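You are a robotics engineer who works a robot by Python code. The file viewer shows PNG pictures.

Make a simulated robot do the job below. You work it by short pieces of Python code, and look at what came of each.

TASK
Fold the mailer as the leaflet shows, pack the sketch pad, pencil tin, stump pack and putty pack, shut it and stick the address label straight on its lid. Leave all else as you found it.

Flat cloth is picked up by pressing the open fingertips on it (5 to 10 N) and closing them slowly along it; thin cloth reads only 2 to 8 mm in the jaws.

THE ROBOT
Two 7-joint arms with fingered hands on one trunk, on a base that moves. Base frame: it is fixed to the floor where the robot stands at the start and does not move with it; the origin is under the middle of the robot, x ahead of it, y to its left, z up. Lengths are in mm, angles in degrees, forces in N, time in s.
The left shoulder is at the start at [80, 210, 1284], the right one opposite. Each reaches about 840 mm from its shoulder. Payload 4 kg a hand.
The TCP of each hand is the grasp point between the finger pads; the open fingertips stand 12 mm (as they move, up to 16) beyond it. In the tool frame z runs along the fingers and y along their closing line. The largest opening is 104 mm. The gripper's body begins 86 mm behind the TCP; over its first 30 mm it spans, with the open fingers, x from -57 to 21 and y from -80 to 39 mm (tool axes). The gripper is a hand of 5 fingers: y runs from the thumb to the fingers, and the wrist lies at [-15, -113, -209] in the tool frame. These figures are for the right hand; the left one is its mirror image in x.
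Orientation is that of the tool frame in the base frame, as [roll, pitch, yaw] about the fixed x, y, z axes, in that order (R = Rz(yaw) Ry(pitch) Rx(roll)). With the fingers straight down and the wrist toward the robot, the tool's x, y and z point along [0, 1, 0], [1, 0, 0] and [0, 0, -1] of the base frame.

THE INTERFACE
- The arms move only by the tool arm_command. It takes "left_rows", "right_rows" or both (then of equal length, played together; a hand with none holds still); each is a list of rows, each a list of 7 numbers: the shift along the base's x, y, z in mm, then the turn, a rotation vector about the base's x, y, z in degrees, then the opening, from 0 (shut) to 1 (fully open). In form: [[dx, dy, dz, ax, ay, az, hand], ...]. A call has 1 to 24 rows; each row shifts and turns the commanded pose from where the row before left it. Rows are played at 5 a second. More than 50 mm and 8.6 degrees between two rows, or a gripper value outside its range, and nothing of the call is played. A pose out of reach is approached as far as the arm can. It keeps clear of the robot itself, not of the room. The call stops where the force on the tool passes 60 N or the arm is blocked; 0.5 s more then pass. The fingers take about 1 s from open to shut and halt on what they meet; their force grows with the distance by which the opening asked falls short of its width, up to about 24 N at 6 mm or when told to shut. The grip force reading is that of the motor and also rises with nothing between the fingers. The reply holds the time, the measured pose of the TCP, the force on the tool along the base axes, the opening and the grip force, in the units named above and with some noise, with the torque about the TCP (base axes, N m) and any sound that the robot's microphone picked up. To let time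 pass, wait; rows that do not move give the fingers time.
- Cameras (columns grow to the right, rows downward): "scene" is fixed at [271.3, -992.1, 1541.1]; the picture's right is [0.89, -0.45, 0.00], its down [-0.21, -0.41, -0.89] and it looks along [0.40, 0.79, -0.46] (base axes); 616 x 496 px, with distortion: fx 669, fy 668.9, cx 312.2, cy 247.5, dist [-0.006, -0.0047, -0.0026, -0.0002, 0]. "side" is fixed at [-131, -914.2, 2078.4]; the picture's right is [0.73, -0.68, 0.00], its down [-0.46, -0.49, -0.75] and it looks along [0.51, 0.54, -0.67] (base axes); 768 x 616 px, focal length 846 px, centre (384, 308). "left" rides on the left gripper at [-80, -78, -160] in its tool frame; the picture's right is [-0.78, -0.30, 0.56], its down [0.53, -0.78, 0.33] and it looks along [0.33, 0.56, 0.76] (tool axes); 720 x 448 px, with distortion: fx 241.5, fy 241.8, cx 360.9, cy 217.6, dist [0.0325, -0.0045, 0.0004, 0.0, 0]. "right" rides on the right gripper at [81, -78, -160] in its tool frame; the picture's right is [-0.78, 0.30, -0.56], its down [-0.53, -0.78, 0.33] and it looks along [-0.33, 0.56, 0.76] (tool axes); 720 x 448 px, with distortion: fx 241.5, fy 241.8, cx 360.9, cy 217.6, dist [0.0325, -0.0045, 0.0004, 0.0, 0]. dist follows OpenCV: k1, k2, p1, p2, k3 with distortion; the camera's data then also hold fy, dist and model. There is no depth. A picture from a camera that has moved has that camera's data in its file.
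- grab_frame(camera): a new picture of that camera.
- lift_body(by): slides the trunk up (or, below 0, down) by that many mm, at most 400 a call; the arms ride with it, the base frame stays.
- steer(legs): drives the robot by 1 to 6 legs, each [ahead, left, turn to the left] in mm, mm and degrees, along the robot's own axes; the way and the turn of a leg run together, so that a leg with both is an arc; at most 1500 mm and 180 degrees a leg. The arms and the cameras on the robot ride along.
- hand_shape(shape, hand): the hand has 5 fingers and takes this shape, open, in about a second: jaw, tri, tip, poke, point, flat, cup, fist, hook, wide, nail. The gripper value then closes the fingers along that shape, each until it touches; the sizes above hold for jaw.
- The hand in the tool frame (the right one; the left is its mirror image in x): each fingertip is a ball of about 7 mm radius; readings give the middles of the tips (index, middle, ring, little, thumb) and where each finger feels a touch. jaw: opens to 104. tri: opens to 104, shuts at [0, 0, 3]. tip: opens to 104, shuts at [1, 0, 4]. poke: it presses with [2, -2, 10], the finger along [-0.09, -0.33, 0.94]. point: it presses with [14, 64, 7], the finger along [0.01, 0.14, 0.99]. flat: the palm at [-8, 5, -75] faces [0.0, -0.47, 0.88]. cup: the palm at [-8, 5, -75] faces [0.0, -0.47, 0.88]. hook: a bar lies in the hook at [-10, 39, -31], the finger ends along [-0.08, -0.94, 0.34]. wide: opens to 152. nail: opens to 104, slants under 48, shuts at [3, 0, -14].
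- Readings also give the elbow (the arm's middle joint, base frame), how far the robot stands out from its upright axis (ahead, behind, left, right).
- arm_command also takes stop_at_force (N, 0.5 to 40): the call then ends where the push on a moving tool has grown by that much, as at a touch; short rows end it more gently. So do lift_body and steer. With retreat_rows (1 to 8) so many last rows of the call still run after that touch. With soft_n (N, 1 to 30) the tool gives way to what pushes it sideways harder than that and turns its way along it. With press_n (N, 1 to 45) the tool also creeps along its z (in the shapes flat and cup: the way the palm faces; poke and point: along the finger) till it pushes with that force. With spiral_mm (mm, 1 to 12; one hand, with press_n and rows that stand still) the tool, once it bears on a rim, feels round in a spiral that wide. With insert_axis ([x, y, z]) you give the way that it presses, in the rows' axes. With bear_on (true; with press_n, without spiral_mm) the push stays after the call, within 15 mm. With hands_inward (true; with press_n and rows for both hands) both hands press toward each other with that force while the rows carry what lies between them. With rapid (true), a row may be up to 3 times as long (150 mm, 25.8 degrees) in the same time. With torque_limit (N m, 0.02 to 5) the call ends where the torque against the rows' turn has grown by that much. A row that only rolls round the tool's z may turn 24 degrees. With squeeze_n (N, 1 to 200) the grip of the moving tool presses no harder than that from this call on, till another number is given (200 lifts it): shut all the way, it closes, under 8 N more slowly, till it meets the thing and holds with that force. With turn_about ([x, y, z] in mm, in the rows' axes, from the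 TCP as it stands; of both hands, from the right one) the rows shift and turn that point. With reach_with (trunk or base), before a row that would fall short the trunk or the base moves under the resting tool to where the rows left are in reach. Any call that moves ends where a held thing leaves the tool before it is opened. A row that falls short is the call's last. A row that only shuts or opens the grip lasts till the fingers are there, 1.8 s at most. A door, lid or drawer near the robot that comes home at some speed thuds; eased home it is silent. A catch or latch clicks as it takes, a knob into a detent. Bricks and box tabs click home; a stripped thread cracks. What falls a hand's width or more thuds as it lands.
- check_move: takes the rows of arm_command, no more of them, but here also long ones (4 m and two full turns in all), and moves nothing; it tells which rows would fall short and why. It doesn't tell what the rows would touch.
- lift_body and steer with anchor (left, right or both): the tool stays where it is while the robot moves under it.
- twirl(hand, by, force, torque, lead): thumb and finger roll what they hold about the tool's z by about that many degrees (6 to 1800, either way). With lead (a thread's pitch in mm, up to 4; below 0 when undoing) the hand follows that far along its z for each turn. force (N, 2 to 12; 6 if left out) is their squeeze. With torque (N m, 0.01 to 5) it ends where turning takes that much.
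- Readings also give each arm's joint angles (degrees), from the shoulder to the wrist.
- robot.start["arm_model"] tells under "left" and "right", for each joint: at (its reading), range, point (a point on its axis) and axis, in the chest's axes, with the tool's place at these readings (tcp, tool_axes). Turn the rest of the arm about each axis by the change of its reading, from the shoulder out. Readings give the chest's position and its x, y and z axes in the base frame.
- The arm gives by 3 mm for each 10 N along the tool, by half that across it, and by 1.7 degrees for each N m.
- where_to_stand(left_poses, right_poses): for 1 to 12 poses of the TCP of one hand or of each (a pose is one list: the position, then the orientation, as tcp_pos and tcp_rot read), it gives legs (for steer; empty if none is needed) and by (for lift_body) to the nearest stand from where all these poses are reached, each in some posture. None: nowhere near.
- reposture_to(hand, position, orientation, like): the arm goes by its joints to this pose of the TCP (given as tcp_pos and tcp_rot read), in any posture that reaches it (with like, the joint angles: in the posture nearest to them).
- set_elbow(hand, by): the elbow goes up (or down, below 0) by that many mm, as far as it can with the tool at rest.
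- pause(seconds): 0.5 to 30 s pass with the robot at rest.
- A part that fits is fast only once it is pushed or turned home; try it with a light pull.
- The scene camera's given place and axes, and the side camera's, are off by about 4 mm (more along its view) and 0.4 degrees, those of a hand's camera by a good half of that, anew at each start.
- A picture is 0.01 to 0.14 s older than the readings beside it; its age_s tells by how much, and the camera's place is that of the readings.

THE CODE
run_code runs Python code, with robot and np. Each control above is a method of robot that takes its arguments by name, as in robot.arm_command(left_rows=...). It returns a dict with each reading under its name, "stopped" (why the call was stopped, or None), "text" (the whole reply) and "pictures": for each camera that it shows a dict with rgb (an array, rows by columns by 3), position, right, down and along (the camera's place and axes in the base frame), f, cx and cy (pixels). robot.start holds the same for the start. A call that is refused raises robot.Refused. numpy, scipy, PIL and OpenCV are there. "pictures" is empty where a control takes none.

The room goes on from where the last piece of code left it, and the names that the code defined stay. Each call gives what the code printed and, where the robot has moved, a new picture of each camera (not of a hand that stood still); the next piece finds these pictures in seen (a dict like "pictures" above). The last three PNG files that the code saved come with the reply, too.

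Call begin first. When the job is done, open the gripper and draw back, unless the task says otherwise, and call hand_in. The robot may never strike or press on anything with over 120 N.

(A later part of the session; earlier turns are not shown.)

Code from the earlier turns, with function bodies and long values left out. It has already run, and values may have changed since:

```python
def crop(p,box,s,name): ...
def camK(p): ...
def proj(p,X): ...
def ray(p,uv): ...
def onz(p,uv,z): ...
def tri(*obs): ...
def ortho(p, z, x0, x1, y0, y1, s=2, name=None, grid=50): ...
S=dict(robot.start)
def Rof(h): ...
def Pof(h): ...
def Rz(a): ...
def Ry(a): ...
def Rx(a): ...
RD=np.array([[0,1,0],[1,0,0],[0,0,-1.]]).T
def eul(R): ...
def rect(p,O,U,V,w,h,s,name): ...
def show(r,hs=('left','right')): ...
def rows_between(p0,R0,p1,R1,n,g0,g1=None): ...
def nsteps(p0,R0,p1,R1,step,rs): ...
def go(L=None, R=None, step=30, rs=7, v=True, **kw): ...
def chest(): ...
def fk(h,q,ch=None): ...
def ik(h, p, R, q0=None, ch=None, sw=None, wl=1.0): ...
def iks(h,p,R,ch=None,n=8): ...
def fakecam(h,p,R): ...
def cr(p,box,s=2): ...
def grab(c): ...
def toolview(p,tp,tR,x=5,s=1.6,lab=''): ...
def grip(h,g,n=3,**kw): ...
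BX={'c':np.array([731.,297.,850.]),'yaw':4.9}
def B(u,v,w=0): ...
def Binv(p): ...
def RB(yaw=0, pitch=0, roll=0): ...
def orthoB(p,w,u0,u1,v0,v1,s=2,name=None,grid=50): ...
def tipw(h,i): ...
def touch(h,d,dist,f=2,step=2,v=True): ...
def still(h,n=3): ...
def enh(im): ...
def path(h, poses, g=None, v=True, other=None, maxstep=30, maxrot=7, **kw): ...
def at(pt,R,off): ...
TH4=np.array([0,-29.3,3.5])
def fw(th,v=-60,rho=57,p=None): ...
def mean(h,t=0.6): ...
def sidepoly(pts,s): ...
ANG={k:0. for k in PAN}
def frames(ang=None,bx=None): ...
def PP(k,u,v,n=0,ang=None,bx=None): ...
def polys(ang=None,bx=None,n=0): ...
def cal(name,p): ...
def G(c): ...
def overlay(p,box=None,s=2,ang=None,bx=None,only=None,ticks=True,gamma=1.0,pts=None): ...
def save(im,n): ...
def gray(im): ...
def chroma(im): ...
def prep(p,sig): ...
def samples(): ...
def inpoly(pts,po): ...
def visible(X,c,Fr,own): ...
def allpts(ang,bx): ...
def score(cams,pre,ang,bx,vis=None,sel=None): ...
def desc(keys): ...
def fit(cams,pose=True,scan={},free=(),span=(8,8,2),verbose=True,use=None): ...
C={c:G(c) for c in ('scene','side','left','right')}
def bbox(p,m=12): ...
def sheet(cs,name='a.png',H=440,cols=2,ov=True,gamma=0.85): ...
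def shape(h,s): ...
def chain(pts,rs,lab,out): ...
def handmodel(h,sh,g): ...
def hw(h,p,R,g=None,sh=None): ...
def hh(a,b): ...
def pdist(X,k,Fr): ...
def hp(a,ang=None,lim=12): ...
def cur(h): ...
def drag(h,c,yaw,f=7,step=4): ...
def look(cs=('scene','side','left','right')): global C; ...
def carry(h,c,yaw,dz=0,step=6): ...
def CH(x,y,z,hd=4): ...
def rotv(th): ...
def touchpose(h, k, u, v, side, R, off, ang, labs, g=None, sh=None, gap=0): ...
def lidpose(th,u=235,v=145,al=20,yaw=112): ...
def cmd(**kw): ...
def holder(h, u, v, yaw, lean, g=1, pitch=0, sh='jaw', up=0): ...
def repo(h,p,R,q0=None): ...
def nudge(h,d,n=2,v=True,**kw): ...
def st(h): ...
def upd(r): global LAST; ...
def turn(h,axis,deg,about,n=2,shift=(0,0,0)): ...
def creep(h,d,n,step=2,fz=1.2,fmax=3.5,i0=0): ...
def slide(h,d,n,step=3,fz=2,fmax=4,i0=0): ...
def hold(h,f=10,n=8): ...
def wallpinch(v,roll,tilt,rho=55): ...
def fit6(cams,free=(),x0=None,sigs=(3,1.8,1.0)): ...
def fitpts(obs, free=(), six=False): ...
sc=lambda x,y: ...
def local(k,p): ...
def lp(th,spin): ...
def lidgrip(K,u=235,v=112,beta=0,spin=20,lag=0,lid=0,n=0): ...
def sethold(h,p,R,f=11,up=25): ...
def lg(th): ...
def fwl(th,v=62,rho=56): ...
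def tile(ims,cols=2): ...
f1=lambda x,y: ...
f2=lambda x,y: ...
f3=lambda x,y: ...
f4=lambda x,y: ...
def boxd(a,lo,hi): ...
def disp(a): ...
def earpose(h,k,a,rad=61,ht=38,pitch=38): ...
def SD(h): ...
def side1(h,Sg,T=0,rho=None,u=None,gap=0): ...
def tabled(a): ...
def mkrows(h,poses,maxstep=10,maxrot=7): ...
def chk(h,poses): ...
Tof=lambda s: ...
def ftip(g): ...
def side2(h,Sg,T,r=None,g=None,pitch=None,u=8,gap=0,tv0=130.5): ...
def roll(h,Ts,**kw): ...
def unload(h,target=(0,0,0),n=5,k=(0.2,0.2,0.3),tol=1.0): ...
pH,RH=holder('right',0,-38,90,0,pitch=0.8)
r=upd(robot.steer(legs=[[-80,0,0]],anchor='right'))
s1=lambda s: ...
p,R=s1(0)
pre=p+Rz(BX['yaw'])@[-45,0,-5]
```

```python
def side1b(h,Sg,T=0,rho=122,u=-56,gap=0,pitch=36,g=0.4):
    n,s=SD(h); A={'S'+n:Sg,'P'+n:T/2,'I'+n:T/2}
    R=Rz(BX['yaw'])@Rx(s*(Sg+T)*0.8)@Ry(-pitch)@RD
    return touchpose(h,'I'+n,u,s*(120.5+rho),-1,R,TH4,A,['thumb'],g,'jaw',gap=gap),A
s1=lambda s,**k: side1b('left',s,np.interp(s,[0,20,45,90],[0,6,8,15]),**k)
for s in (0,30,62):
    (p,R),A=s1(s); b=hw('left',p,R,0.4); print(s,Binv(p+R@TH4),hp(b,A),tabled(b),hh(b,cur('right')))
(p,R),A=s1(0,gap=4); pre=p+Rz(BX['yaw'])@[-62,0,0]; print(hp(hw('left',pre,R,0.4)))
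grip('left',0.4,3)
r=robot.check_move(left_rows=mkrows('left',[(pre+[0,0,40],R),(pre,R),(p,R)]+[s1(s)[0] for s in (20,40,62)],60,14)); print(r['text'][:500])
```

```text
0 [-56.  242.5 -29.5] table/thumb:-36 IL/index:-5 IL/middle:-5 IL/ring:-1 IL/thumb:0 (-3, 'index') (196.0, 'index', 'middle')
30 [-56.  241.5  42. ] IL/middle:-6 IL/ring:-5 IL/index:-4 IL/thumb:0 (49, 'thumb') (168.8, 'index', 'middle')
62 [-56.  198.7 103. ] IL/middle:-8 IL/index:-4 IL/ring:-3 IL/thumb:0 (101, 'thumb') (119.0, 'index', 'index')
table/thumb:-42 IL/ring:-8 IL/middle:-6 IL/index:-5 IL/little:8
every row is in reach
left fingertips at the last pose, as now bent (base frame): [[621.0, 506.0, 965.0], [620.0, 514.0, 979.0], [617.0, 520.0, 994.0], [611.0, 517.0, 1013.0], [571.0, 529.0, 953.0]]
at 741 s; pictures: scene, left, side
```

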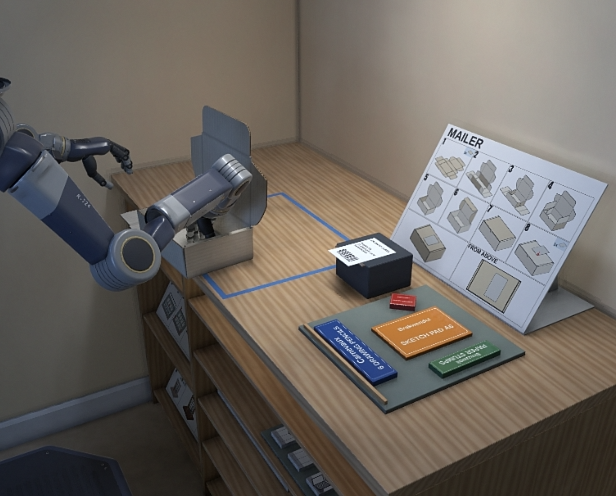

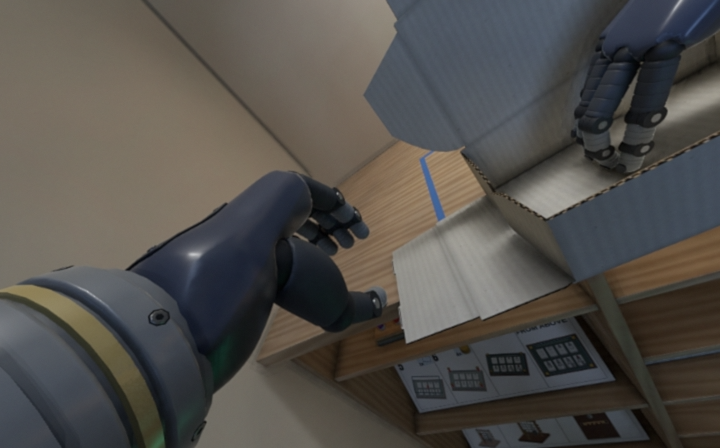

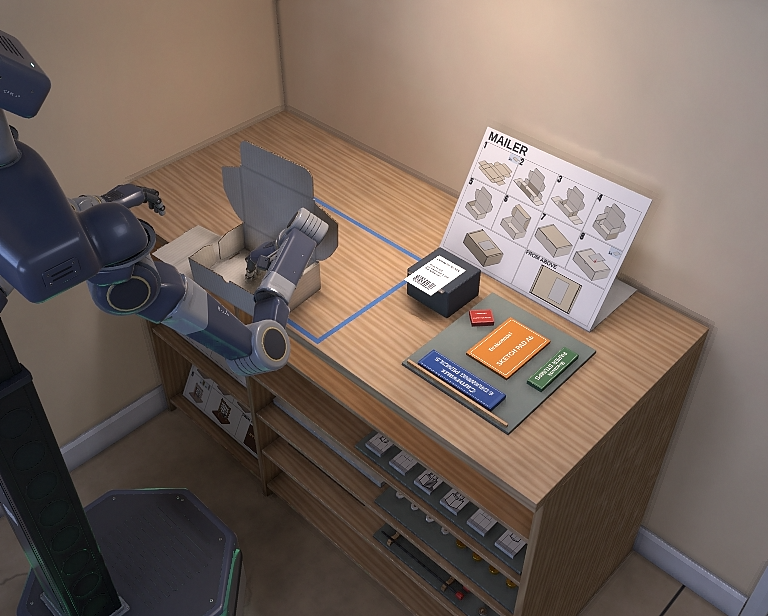

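```python
for pitch,u,g in [(40,-64,0.4),(44,-63,0.4),(48,-62,0.4)]:
    s1=lambda s,**k: side1b('left',s,np.interp(s,[0,20,45,90],[0,6,8,15]),pitch=pitch,u=u,g=g,**k)
    for s in (0,62):
        (p,R),A=s1(s); b=hw('left',p,R,g); print(pitch,s,Binv(p+R@TH4),hp(b,A),tabled(b))
    (p,R),A=s1(0,gap=4); pre=p+Rz(BX['yaw'])@[-45,0,0]
    r=robot.check_move(left_rows=mkrows('left',[(pre+[0,0,40],R),(pre,R),(p,R)]+[s1(s)[0] for s in (20,40,62)],60,14)); print(r['text'][:160])
```

```text
40 0 [-64.  242.5 -15.5] table/thumb:-22 IL/thumb:0 (15, 'index')
40 62 [-64.  185.8 107. ] IL/thumb:0 IL/ring:8 IL/middle:9 (107, 'thumb')
every row is in reach
left fingertips at the last pose, as now bent (base frame): [[613.0, 489.0, 970.0], [612.0, 498.0, 985.0], [609.0, 504.0, 1000.0], [602.0,
44 0 [-63.  242.5 -14.5] table/thumb:-21 IL/thumb:0 (19, 'index')
44 62 [-63.  184.9 107.3] IL/thumb:0 (107, 'thumb')
every row is in reach
left fingertips at the last pose, as now bent (base frame): [[611.0, 485.0, 972.0], [611.0, 494.0, 987.0], [608.0, 500.0, 1002.0], [600.0,
48 0 [-62.  242.5 -13. ] table/thumb:-19 IL/thumb:0 (23, 'index')
48 62 [-62.  183.9 107.6] IL/thumb:0 (107, 'thumb')
every row is in reach
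left fingertips at the last pose, as now bent (base frame): [[610.0, 482.0, 974.0], [609.0, 490.0, 989.0], [606.0, 497.0, 1003.0], [598.0,
at 747 s; pictures: scene, side
```

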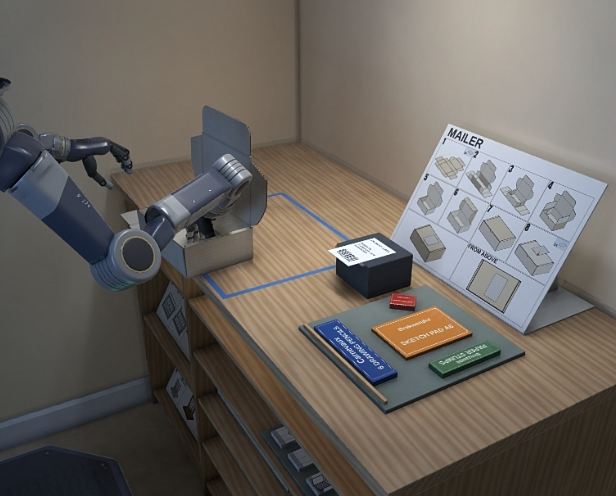

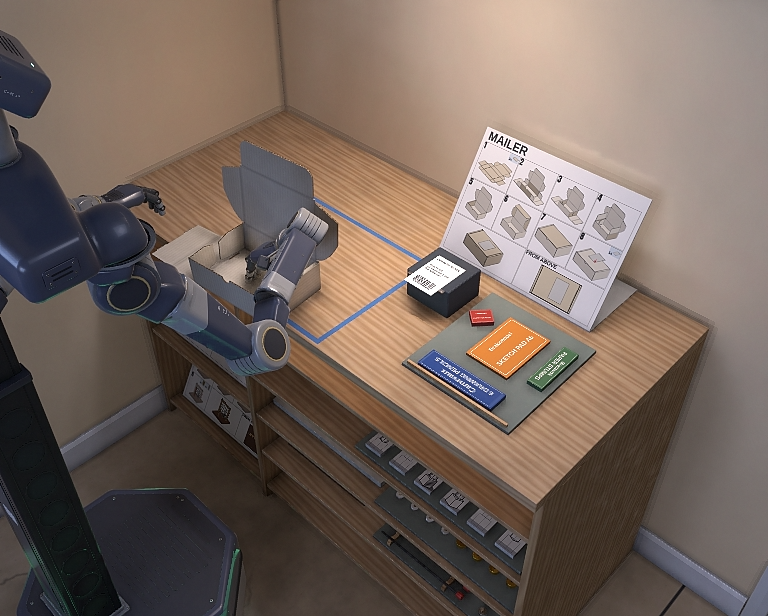

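```python
s1=lambda s,**k: side1b('left',s,np.interp(s,[0,20,45,90],[0,6,8,15]),pitch=45,u=-61,g=0.4,**k)
(p,R),A=s1(0,gap=3); pre=p+Rz(BX['yaw'])@[-42,0,0]
print(hp(hw('left',pre,R)))
go(L=(pre+[0,0,45],R),v=False); go(L=(pre,R),step=15,v=False); go(L=(p,R),step=8,v=False); print(S['left_joint angles'],hp(cur('left')))
for a,b in [(0,25),(25,66)]:
    r=path('left',[s1(s)[0] for s in np.linspace(a,b,9)],v=False,maxstep=10)
    print(b,mean('left',0.6),S['right_mean force'],S['left_joint angles'],LAST.get('left_touch'))
    if r['stopped']: break
ANG.update(s1(b)[1]); look(); sheet(C.values(),H=330)
```

```text
table/thumb:-27 IL/index:11 IL/middle:11
[-14.9, -34.2, 12.5, 102.5, 35.8, 14.8, -26.3] table/thumb:-25 IL/thumb:2
25 [-1.05, -0.13, -1.45] [0.58, -0.63, 10.86] [17.4, -35.8, -11.1, 114.6, 22.1, 4.1, -54.1] [None, None, None, None, [-1.0, -28.1, -16.8]]
66 [-0.19, 0.72, -0.08] [1.55, 0.36, 11.36] [22.7, -33.8, -41.2, 115.5, 74.9, 26.7, -157.1] [None, None, None, None, [-1.9, -28.2, -14.9]]
at 767 s; pictures: scene, left, side, a.png
```

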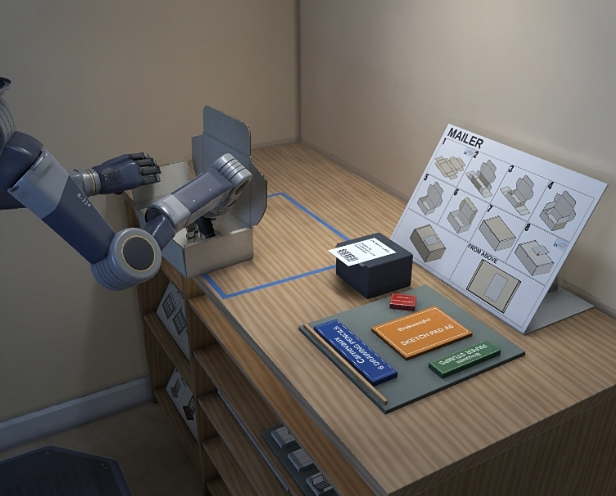

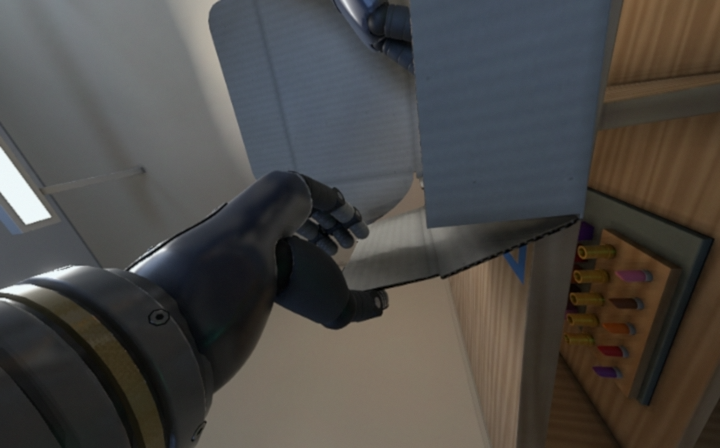

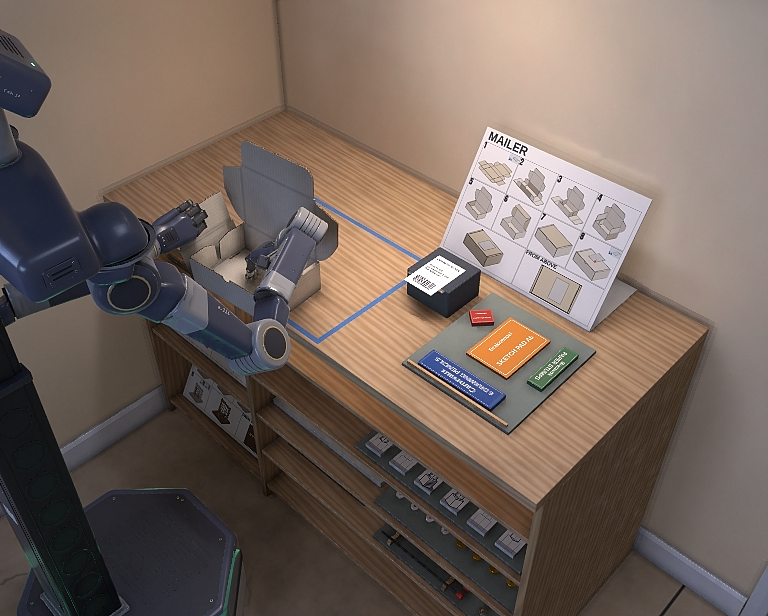

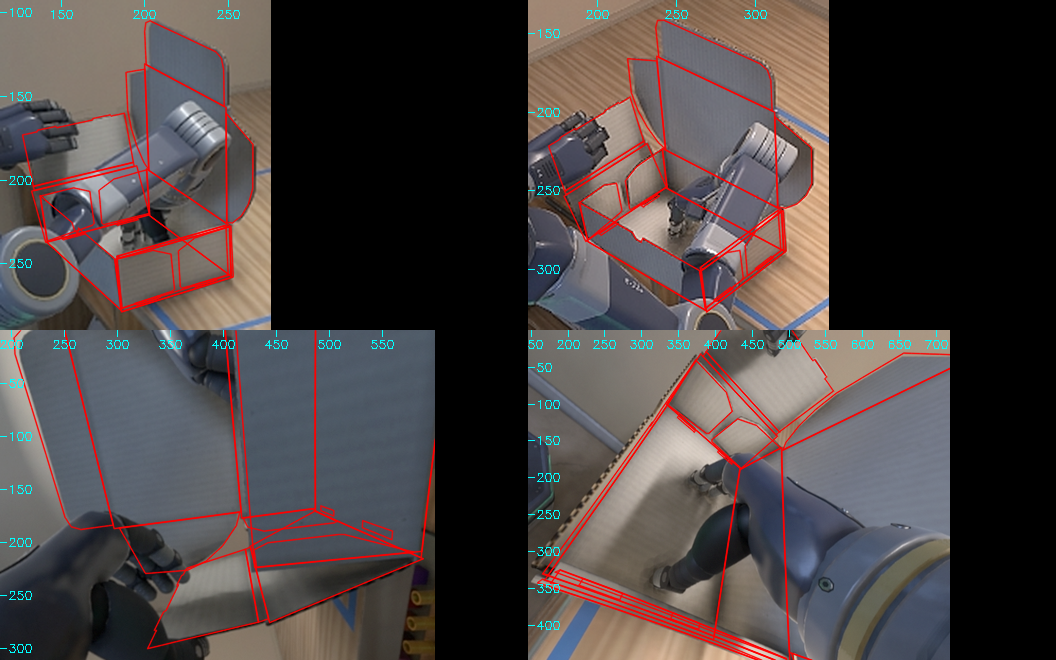

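```python
r=path('left',[side1b('left',s,0,pitch=45,u=-61,g=0.4)[0] for s in np.linspace(66,44,4)],v=False,maxstep=12)
go(L=(Pof('left')+Rz(BX['yaw'])@[-70,0,0],None),step=15,v=False)
ANG.update(SL=46,PL=0,IL=0)
go(L=(Pof('left')+[-10,50,70],Rz(BX['yaw'])@Rx(20)@Ry(-42)@RD),v=False); print(S['left_joint angles'],hp(cur('left'),lim=60))
repo('left',B(-130,330,190),RB(-35,25),[45,0,-20,120,60,-90,-50])
r=upd(robot.steer(legs=[[75,15,0]],anchor='right')); print(r['robot x, y, heading']); hold('right',11,6)
fit(look(),pose=False,scan={'SL':(30,60)}); sheet(C.values(),H=330)
```

```text
[-10.6, -56.7, 6.4, 141.1, 114.6, 16.7, -127.3] 
repo left (0.0, 1.8) [ 482.3  650.8 1039.2] [-44.2, -60.3, 87.3, 123.8, 108.6, -60.0, -51.4] None
[245.4, 327.2, 2.7]
right [662.6 307.8 863.2] [178.4, 0.6, -171.6] F [2.34, -1.77, 11.39] touch [None, [-8.4, 63.0, 11.9], None, None, [4.8, -62.2, 8.7]] tips [5.4, 57.9, 3.2] [1.0, -56.1, 0.8] q [32.3, 28.9, -56.7, 88.0, 59.9, -87.5, -65.3]
box [656.5 343.  850. ] 8.3 {'F': 88, 'K': 89, 'lid': -2, 'eFL': 84, 'eKL': 90, 'DL': -1, 'SL': 46, 'eFR': 90, 'eKR': 90, 'SR': 90, 'PR': 90, 'IR': 90} score 414
at 782 s; pictures: scene, left, side, a.png
```

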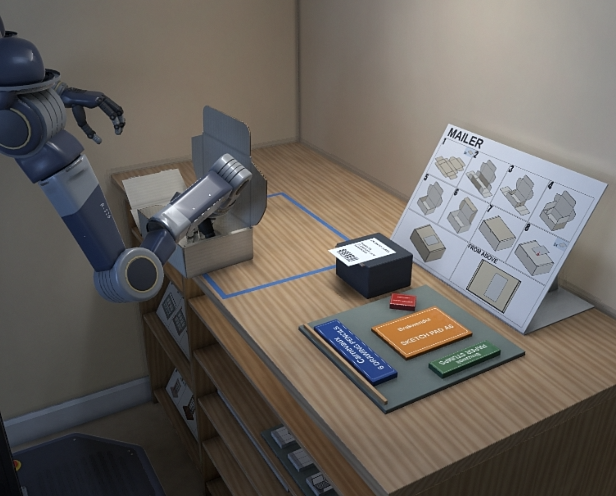

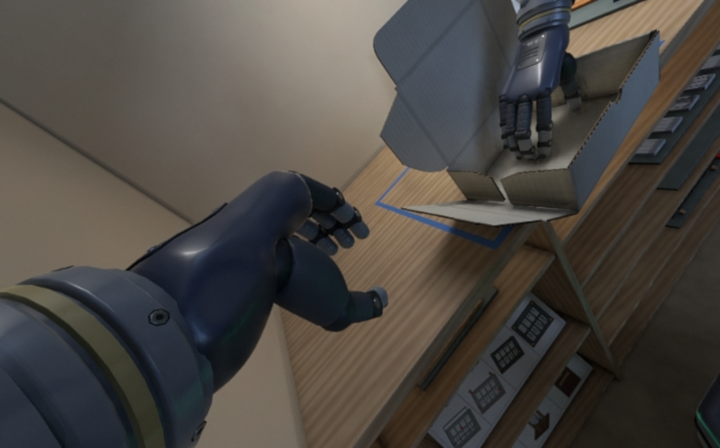

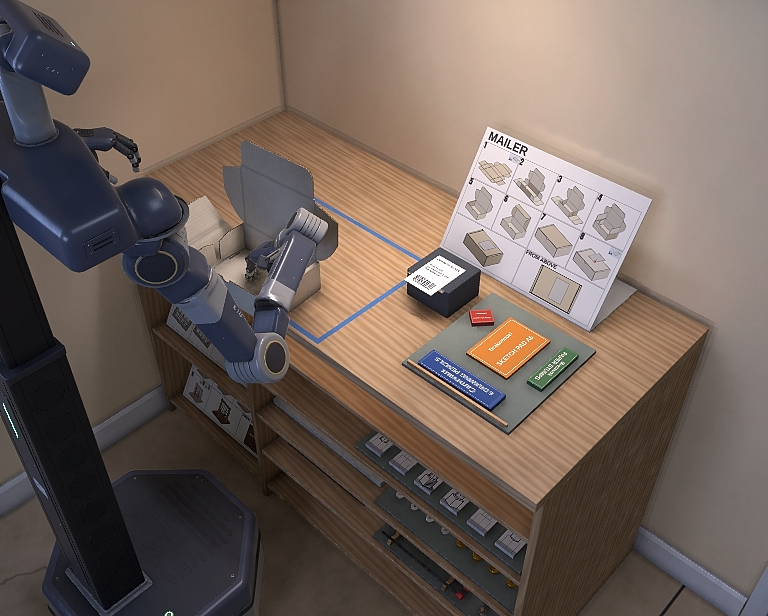

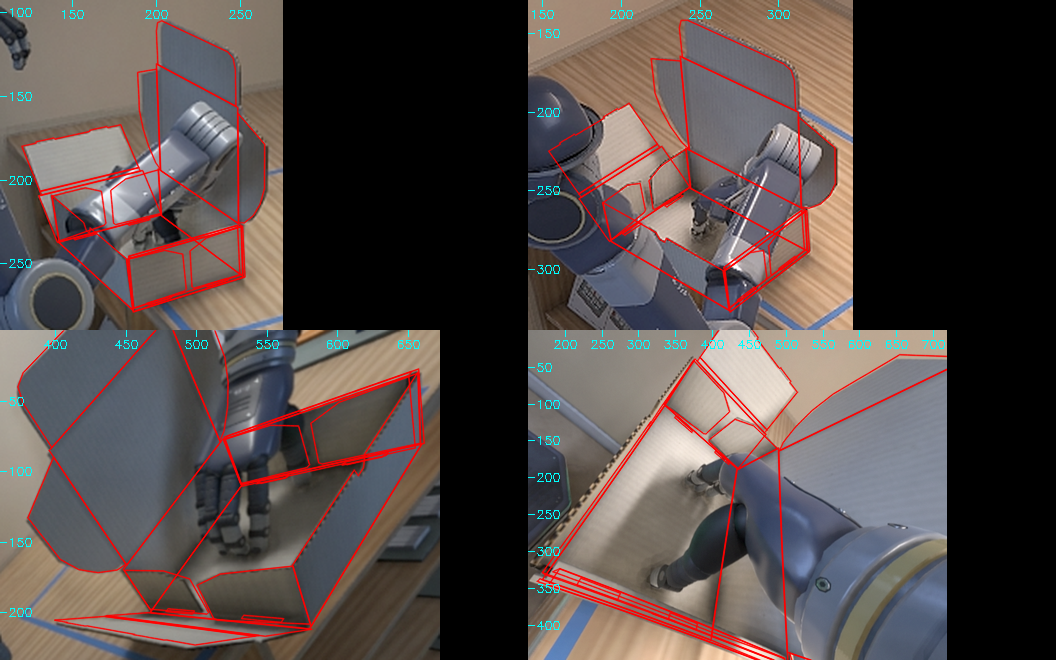

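```python
print(S['left_elbow'])
S0=46; (p,R,g),A=side2('left',S0,0,gap=5); pre=p+Rz(BX['yaw'])@[0,25,5]; b=hw('left',pre,R,g); print(hp(b),(b[0][:,1]+b[1]).max(),ik('left',pre,R,[60,10,-30,80,90,-100,-90]),ik('left',pre,R))
for Sg,T in [(88,16),(90,70),(90,135),(90,165)]:
    (p2,R2,g2),A=side2('left',Sg,T); b=hw('left',p2,R2,g2); print(Sg,T,hh(b,cur('right')),hp(b,A,5))
r=robot.check_move(left_rows=mkrows('left',[(pre+[0,0,70],R),(pre,R)]+[side2('left',*a)[0] for a in [(46,0),(88,16),(90,70),(90,135),(90,165)]],70,20)[:24]); print(r['text'][:300])
```

```text
[108.0, 700.8, 1100.5]
 842.9071438100937 (array([  78. ,    1.8,  -20.8,   89.2,   83.6, -108.2,  -91.3]), 0.0, 6.8, array([306., 536., 949.])) (array([-51.9, -33.1,  75.8,  89.2, 117. , -76.8, -97. ]), 0.0, 32.9, array([ 190.,  658., 1000.]))
88 16 (108.8, 'index', 'middle') IL/index:0 IL/middle:5
90 70 (53.7, 'middle', 'middle') IL/index:0 IL/middle:0 IL/ring:4
90 135 (23.7, 'middle', 'middle') IL/index:0 IL/middle:0 IL/ring:2 SL/thumb:5
90 165 (28.6, 'ring', 'ring') IL/index:0 IL/middle:0 IL/ring:1 SL/thumb:4
every row is in reach
left fingertips at the last pose, as now bent (base frame): [[636.0, 426.0, 879.0], [653.0, 428.0, 879.0], [669.0, 430.0, 882.0], [684.0, 430.0, 894.0], [634.0, 483.0, 883.0]]
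at 784 s; pictures: scene, side
```

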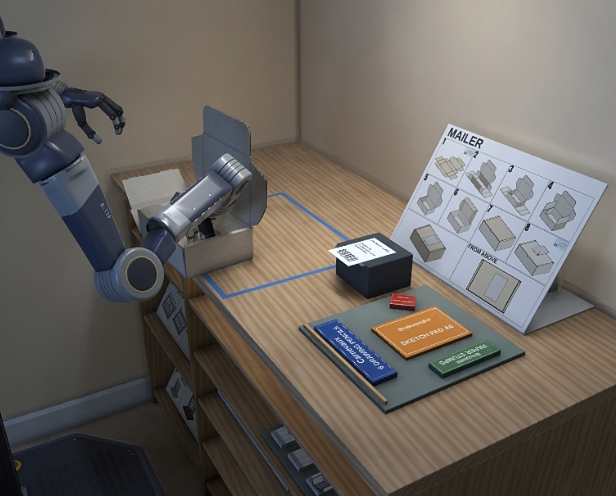

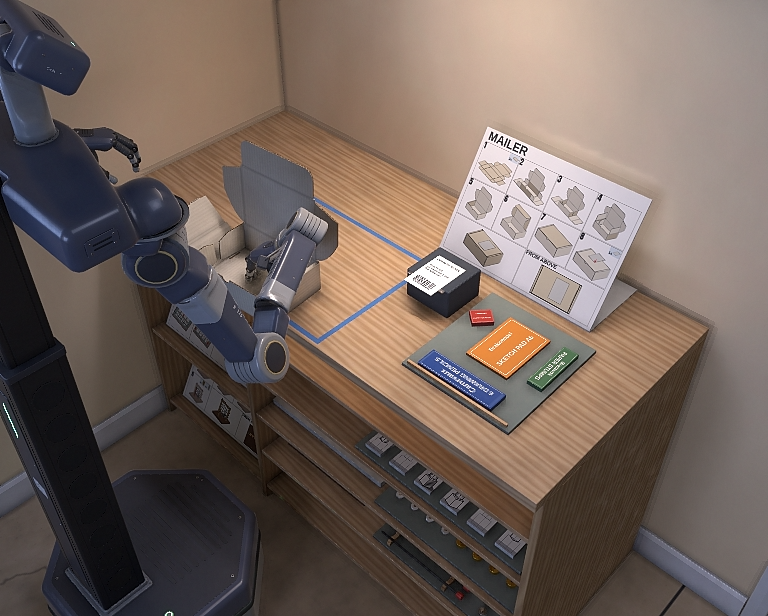

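```python
look()
save(sheet(C.values(),H=450),'a.png') if False else None
import inspect
print(ANG,BX,p,pre,g)
```

```text
{'base': 0.0, 'F': np.float64(88.5), 'K': np.float64(89.0), 'lid': np.float64(-1.5), 'T': np.float64(0.5), 'eFL': 84, 'eKL': np.float64(89.5), 'DL': np.float64(-1.0), 'SL': np.float64(45.5), 'PL': 0, 'IL': 0, 'eFR': 90, 'eKR': 90, 'DR': 0.0, 'SR': 90, 'PR': 90, 'IR': 90} {'c': array([656.5, 343. , 850. ]), 'yaw': np.float64(8.3)} [604.62941131 589.36314207 904.92220928] [601.02050628 614.10128679 909.92220928] 0.5
at 786 s; pictures: none, as the robot has not moved
```

```python
go(L=(pre+[0,0,70],R,g))
go(L=(pre,R,g),step=15)
st('right')
sheet(look(),H=400)
```

```text
L p=[601.1, 614.0, 979.1] rot=[134.0, -0.2, 41.9] F=[-0.9, 0.1, -0.9] w=50.4 g=0.1
t=790.4 stopped=None right_still pressing with: 11 | right_touch: [-, [-8.3, 61.8, 12.5], -, -, [4.5, -61.9, 7.6]] | left joints allow a turn about the tool's z of: [130.0, -60.0]
L p=[601.8, 614.1, 910.4] rot=[133.7, 0.3, 41.4] F=[0.3, 0.3, 0.2] w=50.4 g=0.1
t=791.9 stopped=None right_still pressing with: 11 | right_touch: [-, [-8.2, 61.8, 11.0], -, -, [5.0, -61.9, 8.3]] | left joints allow a turn about the tool's z of: [110.0, -60.0]
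right [662.8 307.8 862.9] [178.8, 0.6, -171.6] F [2.34, -1.77, 11.39] touch [None, [-8.2, 61.8, 11.0], None, None, [5.0, -61.9, 8.3]] tips [5.4, 57.9, 3.2] [1.0, -56.1, 0.8] q [32.1, 29.1, -56.7, 88.0, 59.7, -87.6, -65.0]
at 792 s; pictures: scene, left, side, a.png
```

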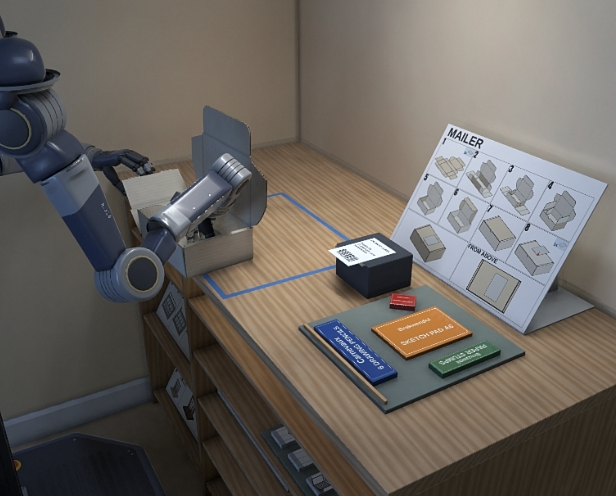

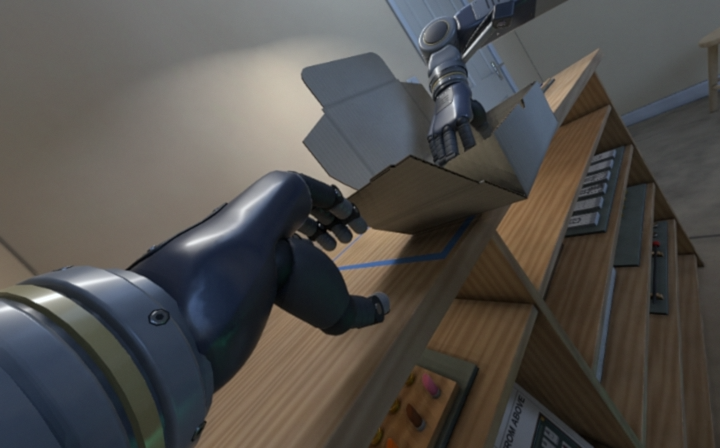

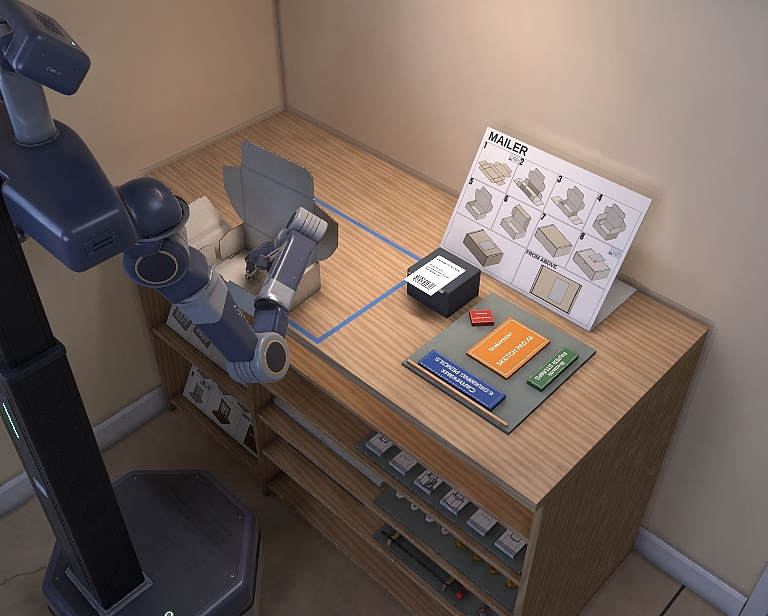

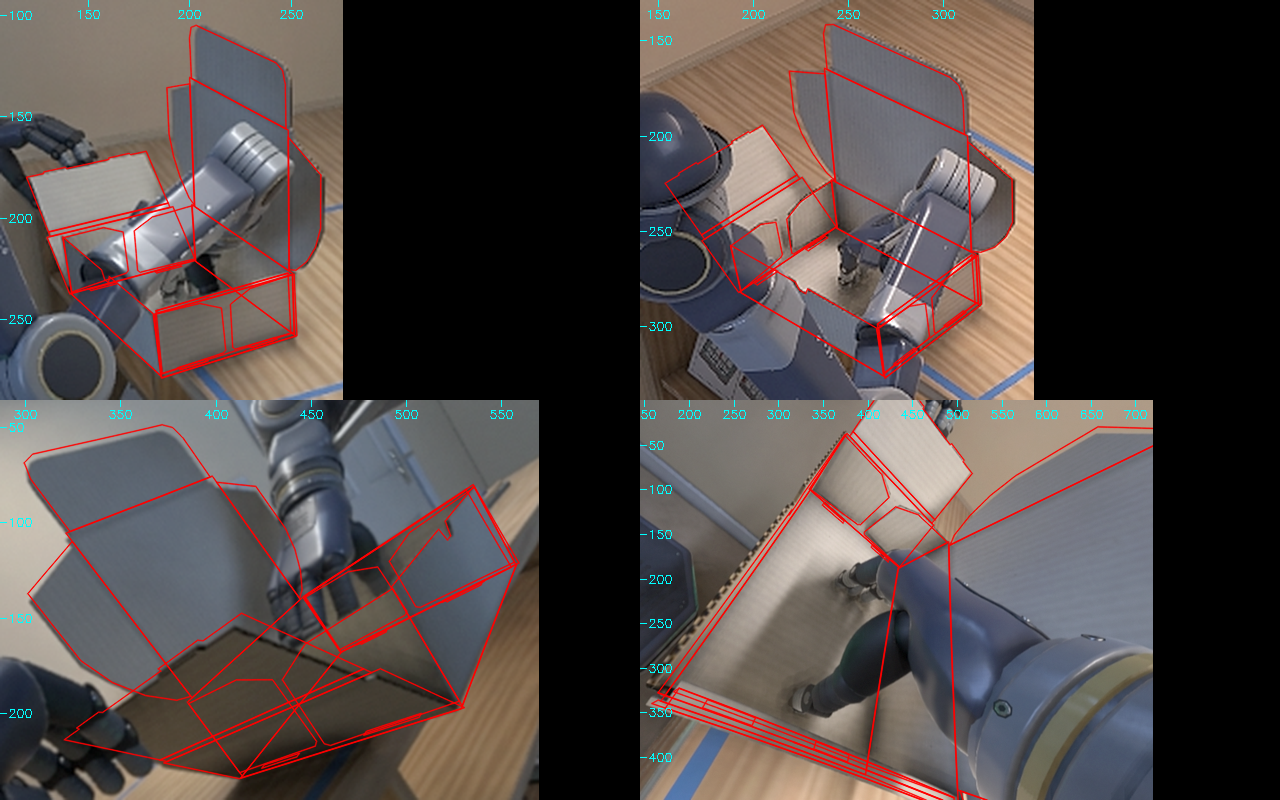

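View /tmp

```text
4.0K	/tmp
```

```python
h='left'
S0=43
(p,R,g),A=side2(h,S0,0,gap=4)
go(L=(p,R,g),step=6); print(mean(h),LAST.get('left_touch'))
ps=[]
for s_ in np.linspace(S0+3,66,4):
    T=np.interp(s_,[S0,88],[0,16])
    (p,R,g),A=side2(h,s_,T); ps.append((p,R,g))
path(h,ps,maxstep=6); ANG.update(A); print(mean(h),LAST.get('left_touch'),S['right_mean force'])
sheet(look(),H=400)
```

```text
L p=[603.1, 593.5, 897.3] rot=[133.5, -0.3, 42.6] F=[-0.4, -0.1, 0.0] w=50.4 g=0.1
t=796.0 stopped=None right_still pressing with: 11 | right_touch: [-, [-7.1, 62.8, 11.4], -, -, [4.3, -61.4, 7.6]] | left joints allow a turn about the tool's z of: [120.0, -60.0]
[-0.12, -0.21, 0.31] None
L p=[613.0, 545.9, 954.7] rot=[142.5, 0.2, 34.5] F=[-0.6, 0.4, -0.1] w=51.8 g=0.0
t=800.9 stopped=None left_touch: [[-11.0, 47.3, -9.1], -, -, -, -] | right_still pressing with: 11 | right_touch: [-, [-8.5, 62.2, 12.7], -, -, [3.5, -62.3, 8.0]] | left joints allow a turn about the tool's z of: [90.0, -140.0]
[0.04, 0.32, -0.15] [[-10.3, 46.1, -9.4], None, None, None, None] [0.65, -0.78, 11.43]
at 802 s; pictures: scene, left, side, a.png
```

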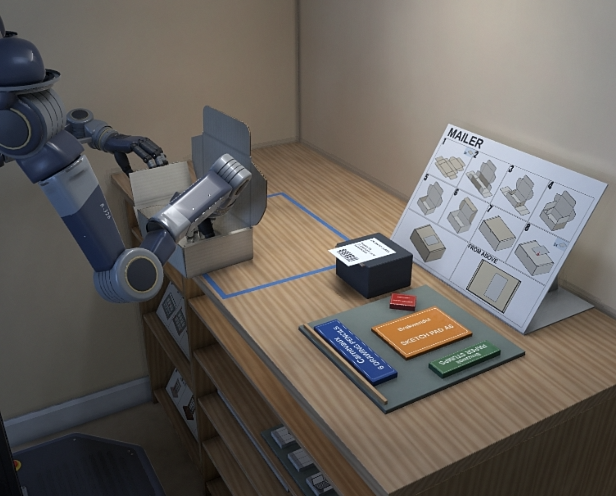

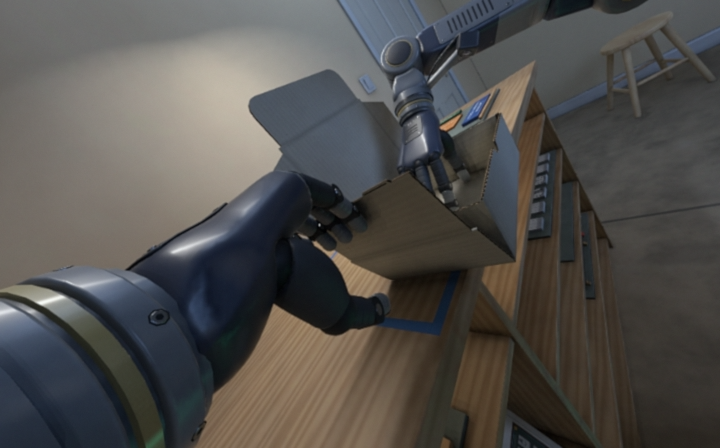

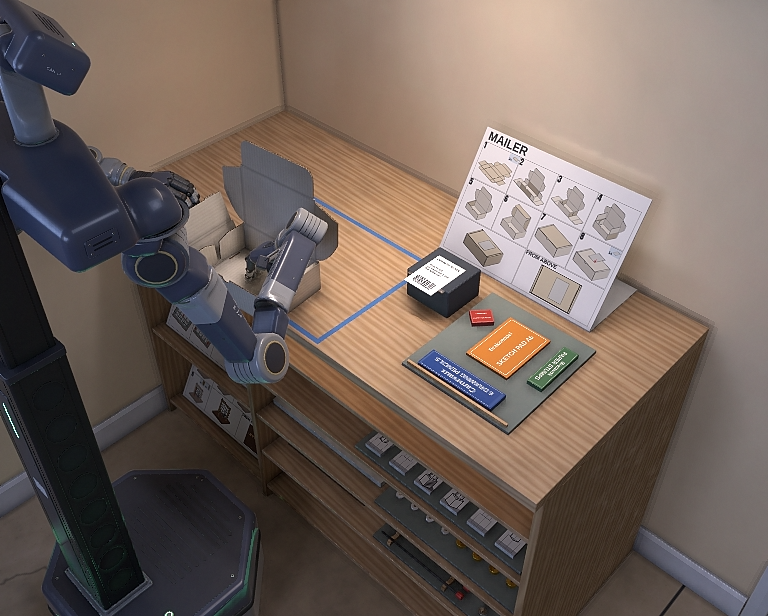

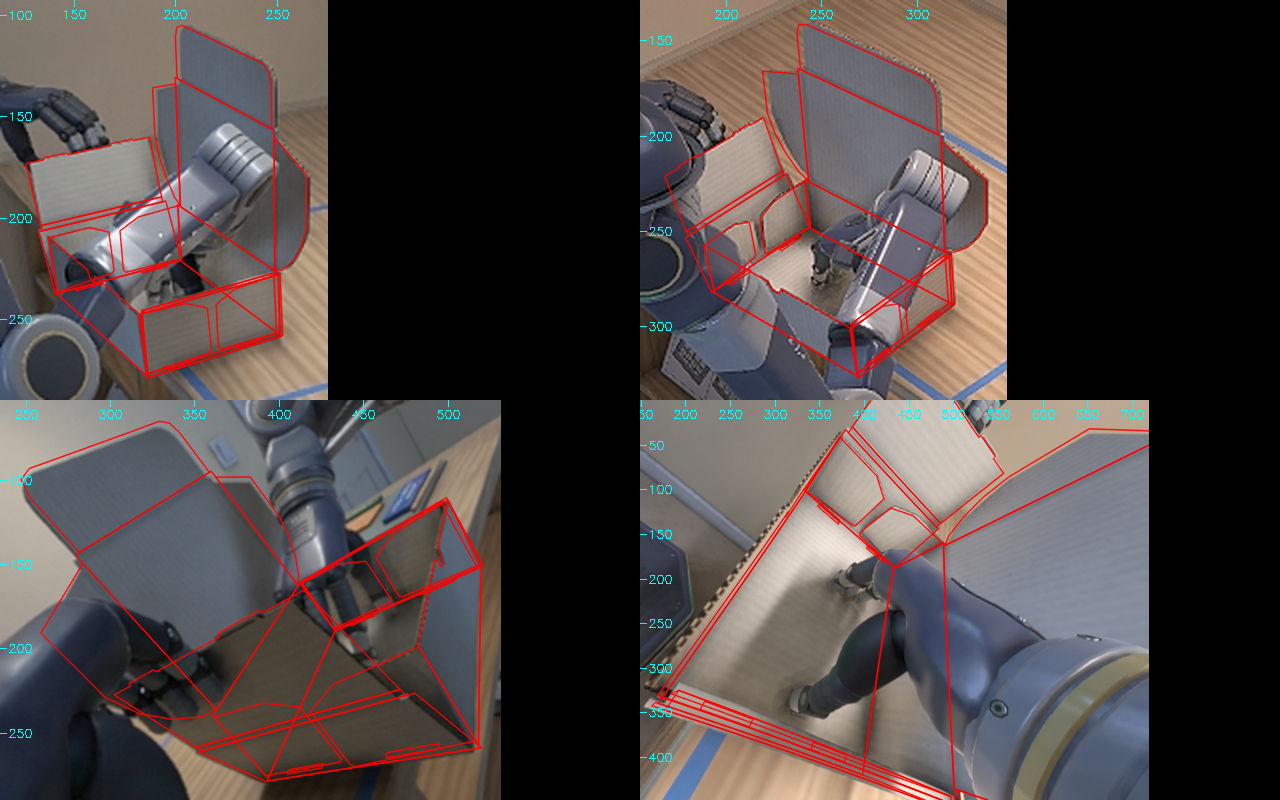

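```python
ps=[]
for s_ in np.linspace(71,88,4):
    T=np.interp(s_,[S0,88],[0,16])
    (p,R,g),A=side2(h,s_,T); ps.append((p,R,g))
path(h,ps,maxstep=6); ANG.update(A); print(mean(h),LAST.get('left_touch'),S['right_mean force'])
roll(h,[22,30,40,50])
sheet(look(),H=400)
```

```text
L p=[623.0, 489.2, 972.3] rot=[152.1, -0.2, 25.3] F=[0.5, 1.8, 0.6] w=51.9 g=0.0
t=807.6 stopped=None left_touch: [[-9.8, 35.3, 11.6], -, -, -, -] | right_still pressing with: 11 | right_touch: [-, [-8.3, 62.4, 11.1], -, -, [2.4, -62.5, 8.5]] | left joints allow a turn about the tool's z of: [40.0, -320.0]
[0.22, 1.42, 0.29] [[-9.5, 35.3, 11.7], None, None, None, None] [0.76, -0.81, 11.37]
50 0.5 [0.53, 1.4, 1.26] [1.82, -0.58, 11.87] [[-10.3, 35.7, 11.7], None, None, None, None] 52.3 0.1
at 814 s; pictures: scene, left, side, a.png
```

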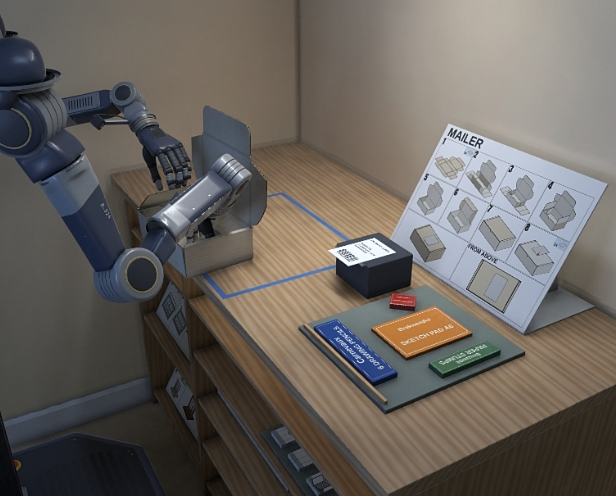

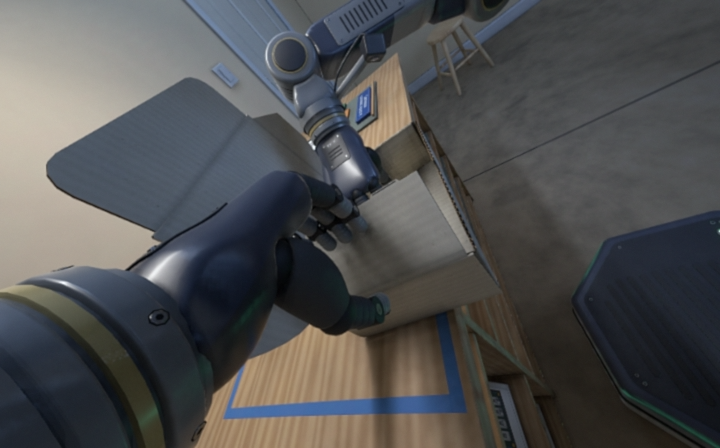

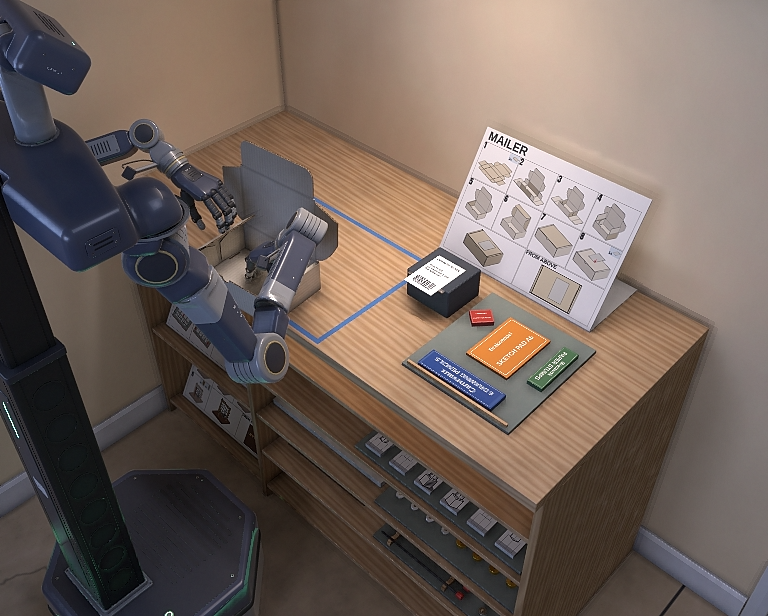

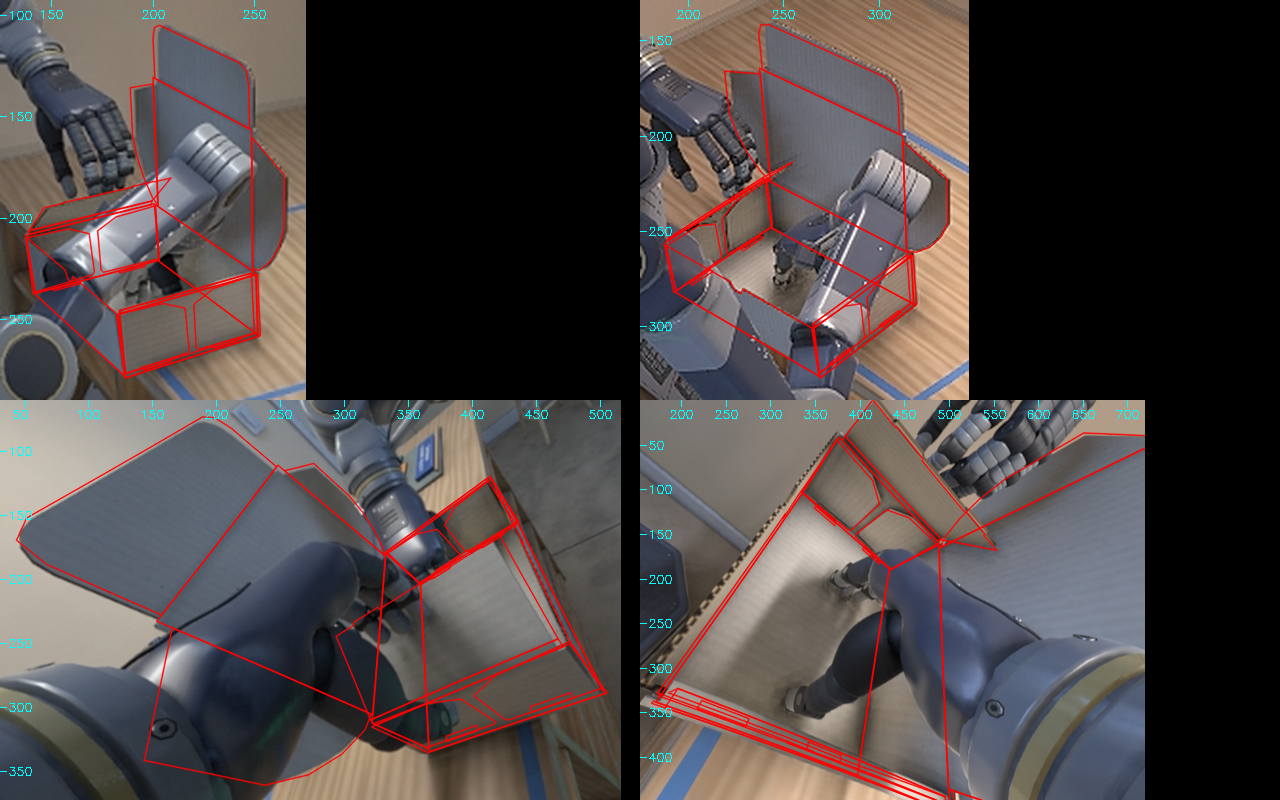

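```python
for T in [70,90,110,135,159]:
    (p,R,g),A=side2(h,90,T); print(T,g,hh(hw(h,p,R,g,'jaw'),cur('right')))
roll(h,[60,70,80,90])
roll(h,[98,106,114,124,135])
sheet(look(),H=400)
```

```text
70 0.5 (54.1, 'middle', 'middle')
90 0.5 (40.9, 'middle', 'middle')
110 0.4730769230769231 (29.7, 'middle', 'middle')
135 0.4019230769230769 (24.2, 'middle', 'middle')
159 0.26057692307692304 (27.0, 'ring', 'ring')
!! None ['left hand out of reach, approached as far as the arm can: row 1 (row 1: joint 1 at its end (1 is at the shoulder); short by 6.0 mm and 2.0 degrees)']
90 0.5 [0.11, 1.34, 0.94] [2.15, -0.33, 11.08] [[-10.4, 35.1, 11.8], None, None, None, None] 51.9 0.0
!! None ['left hand out of reach, approached as far as the arm can: row 1 (row 1: joint 1 at its end (1 is at the shoulder); short by 4.0 mm and 2.0 degrees)']
135 0.4 [-0.32, 0.64, 1.64] [2.52, -0.53, 11.53] [[-9.2, 33.7, 12.3], None, None, None, None] 52.2 0.1
at 821 s; pictures: scene, side, a.png
```

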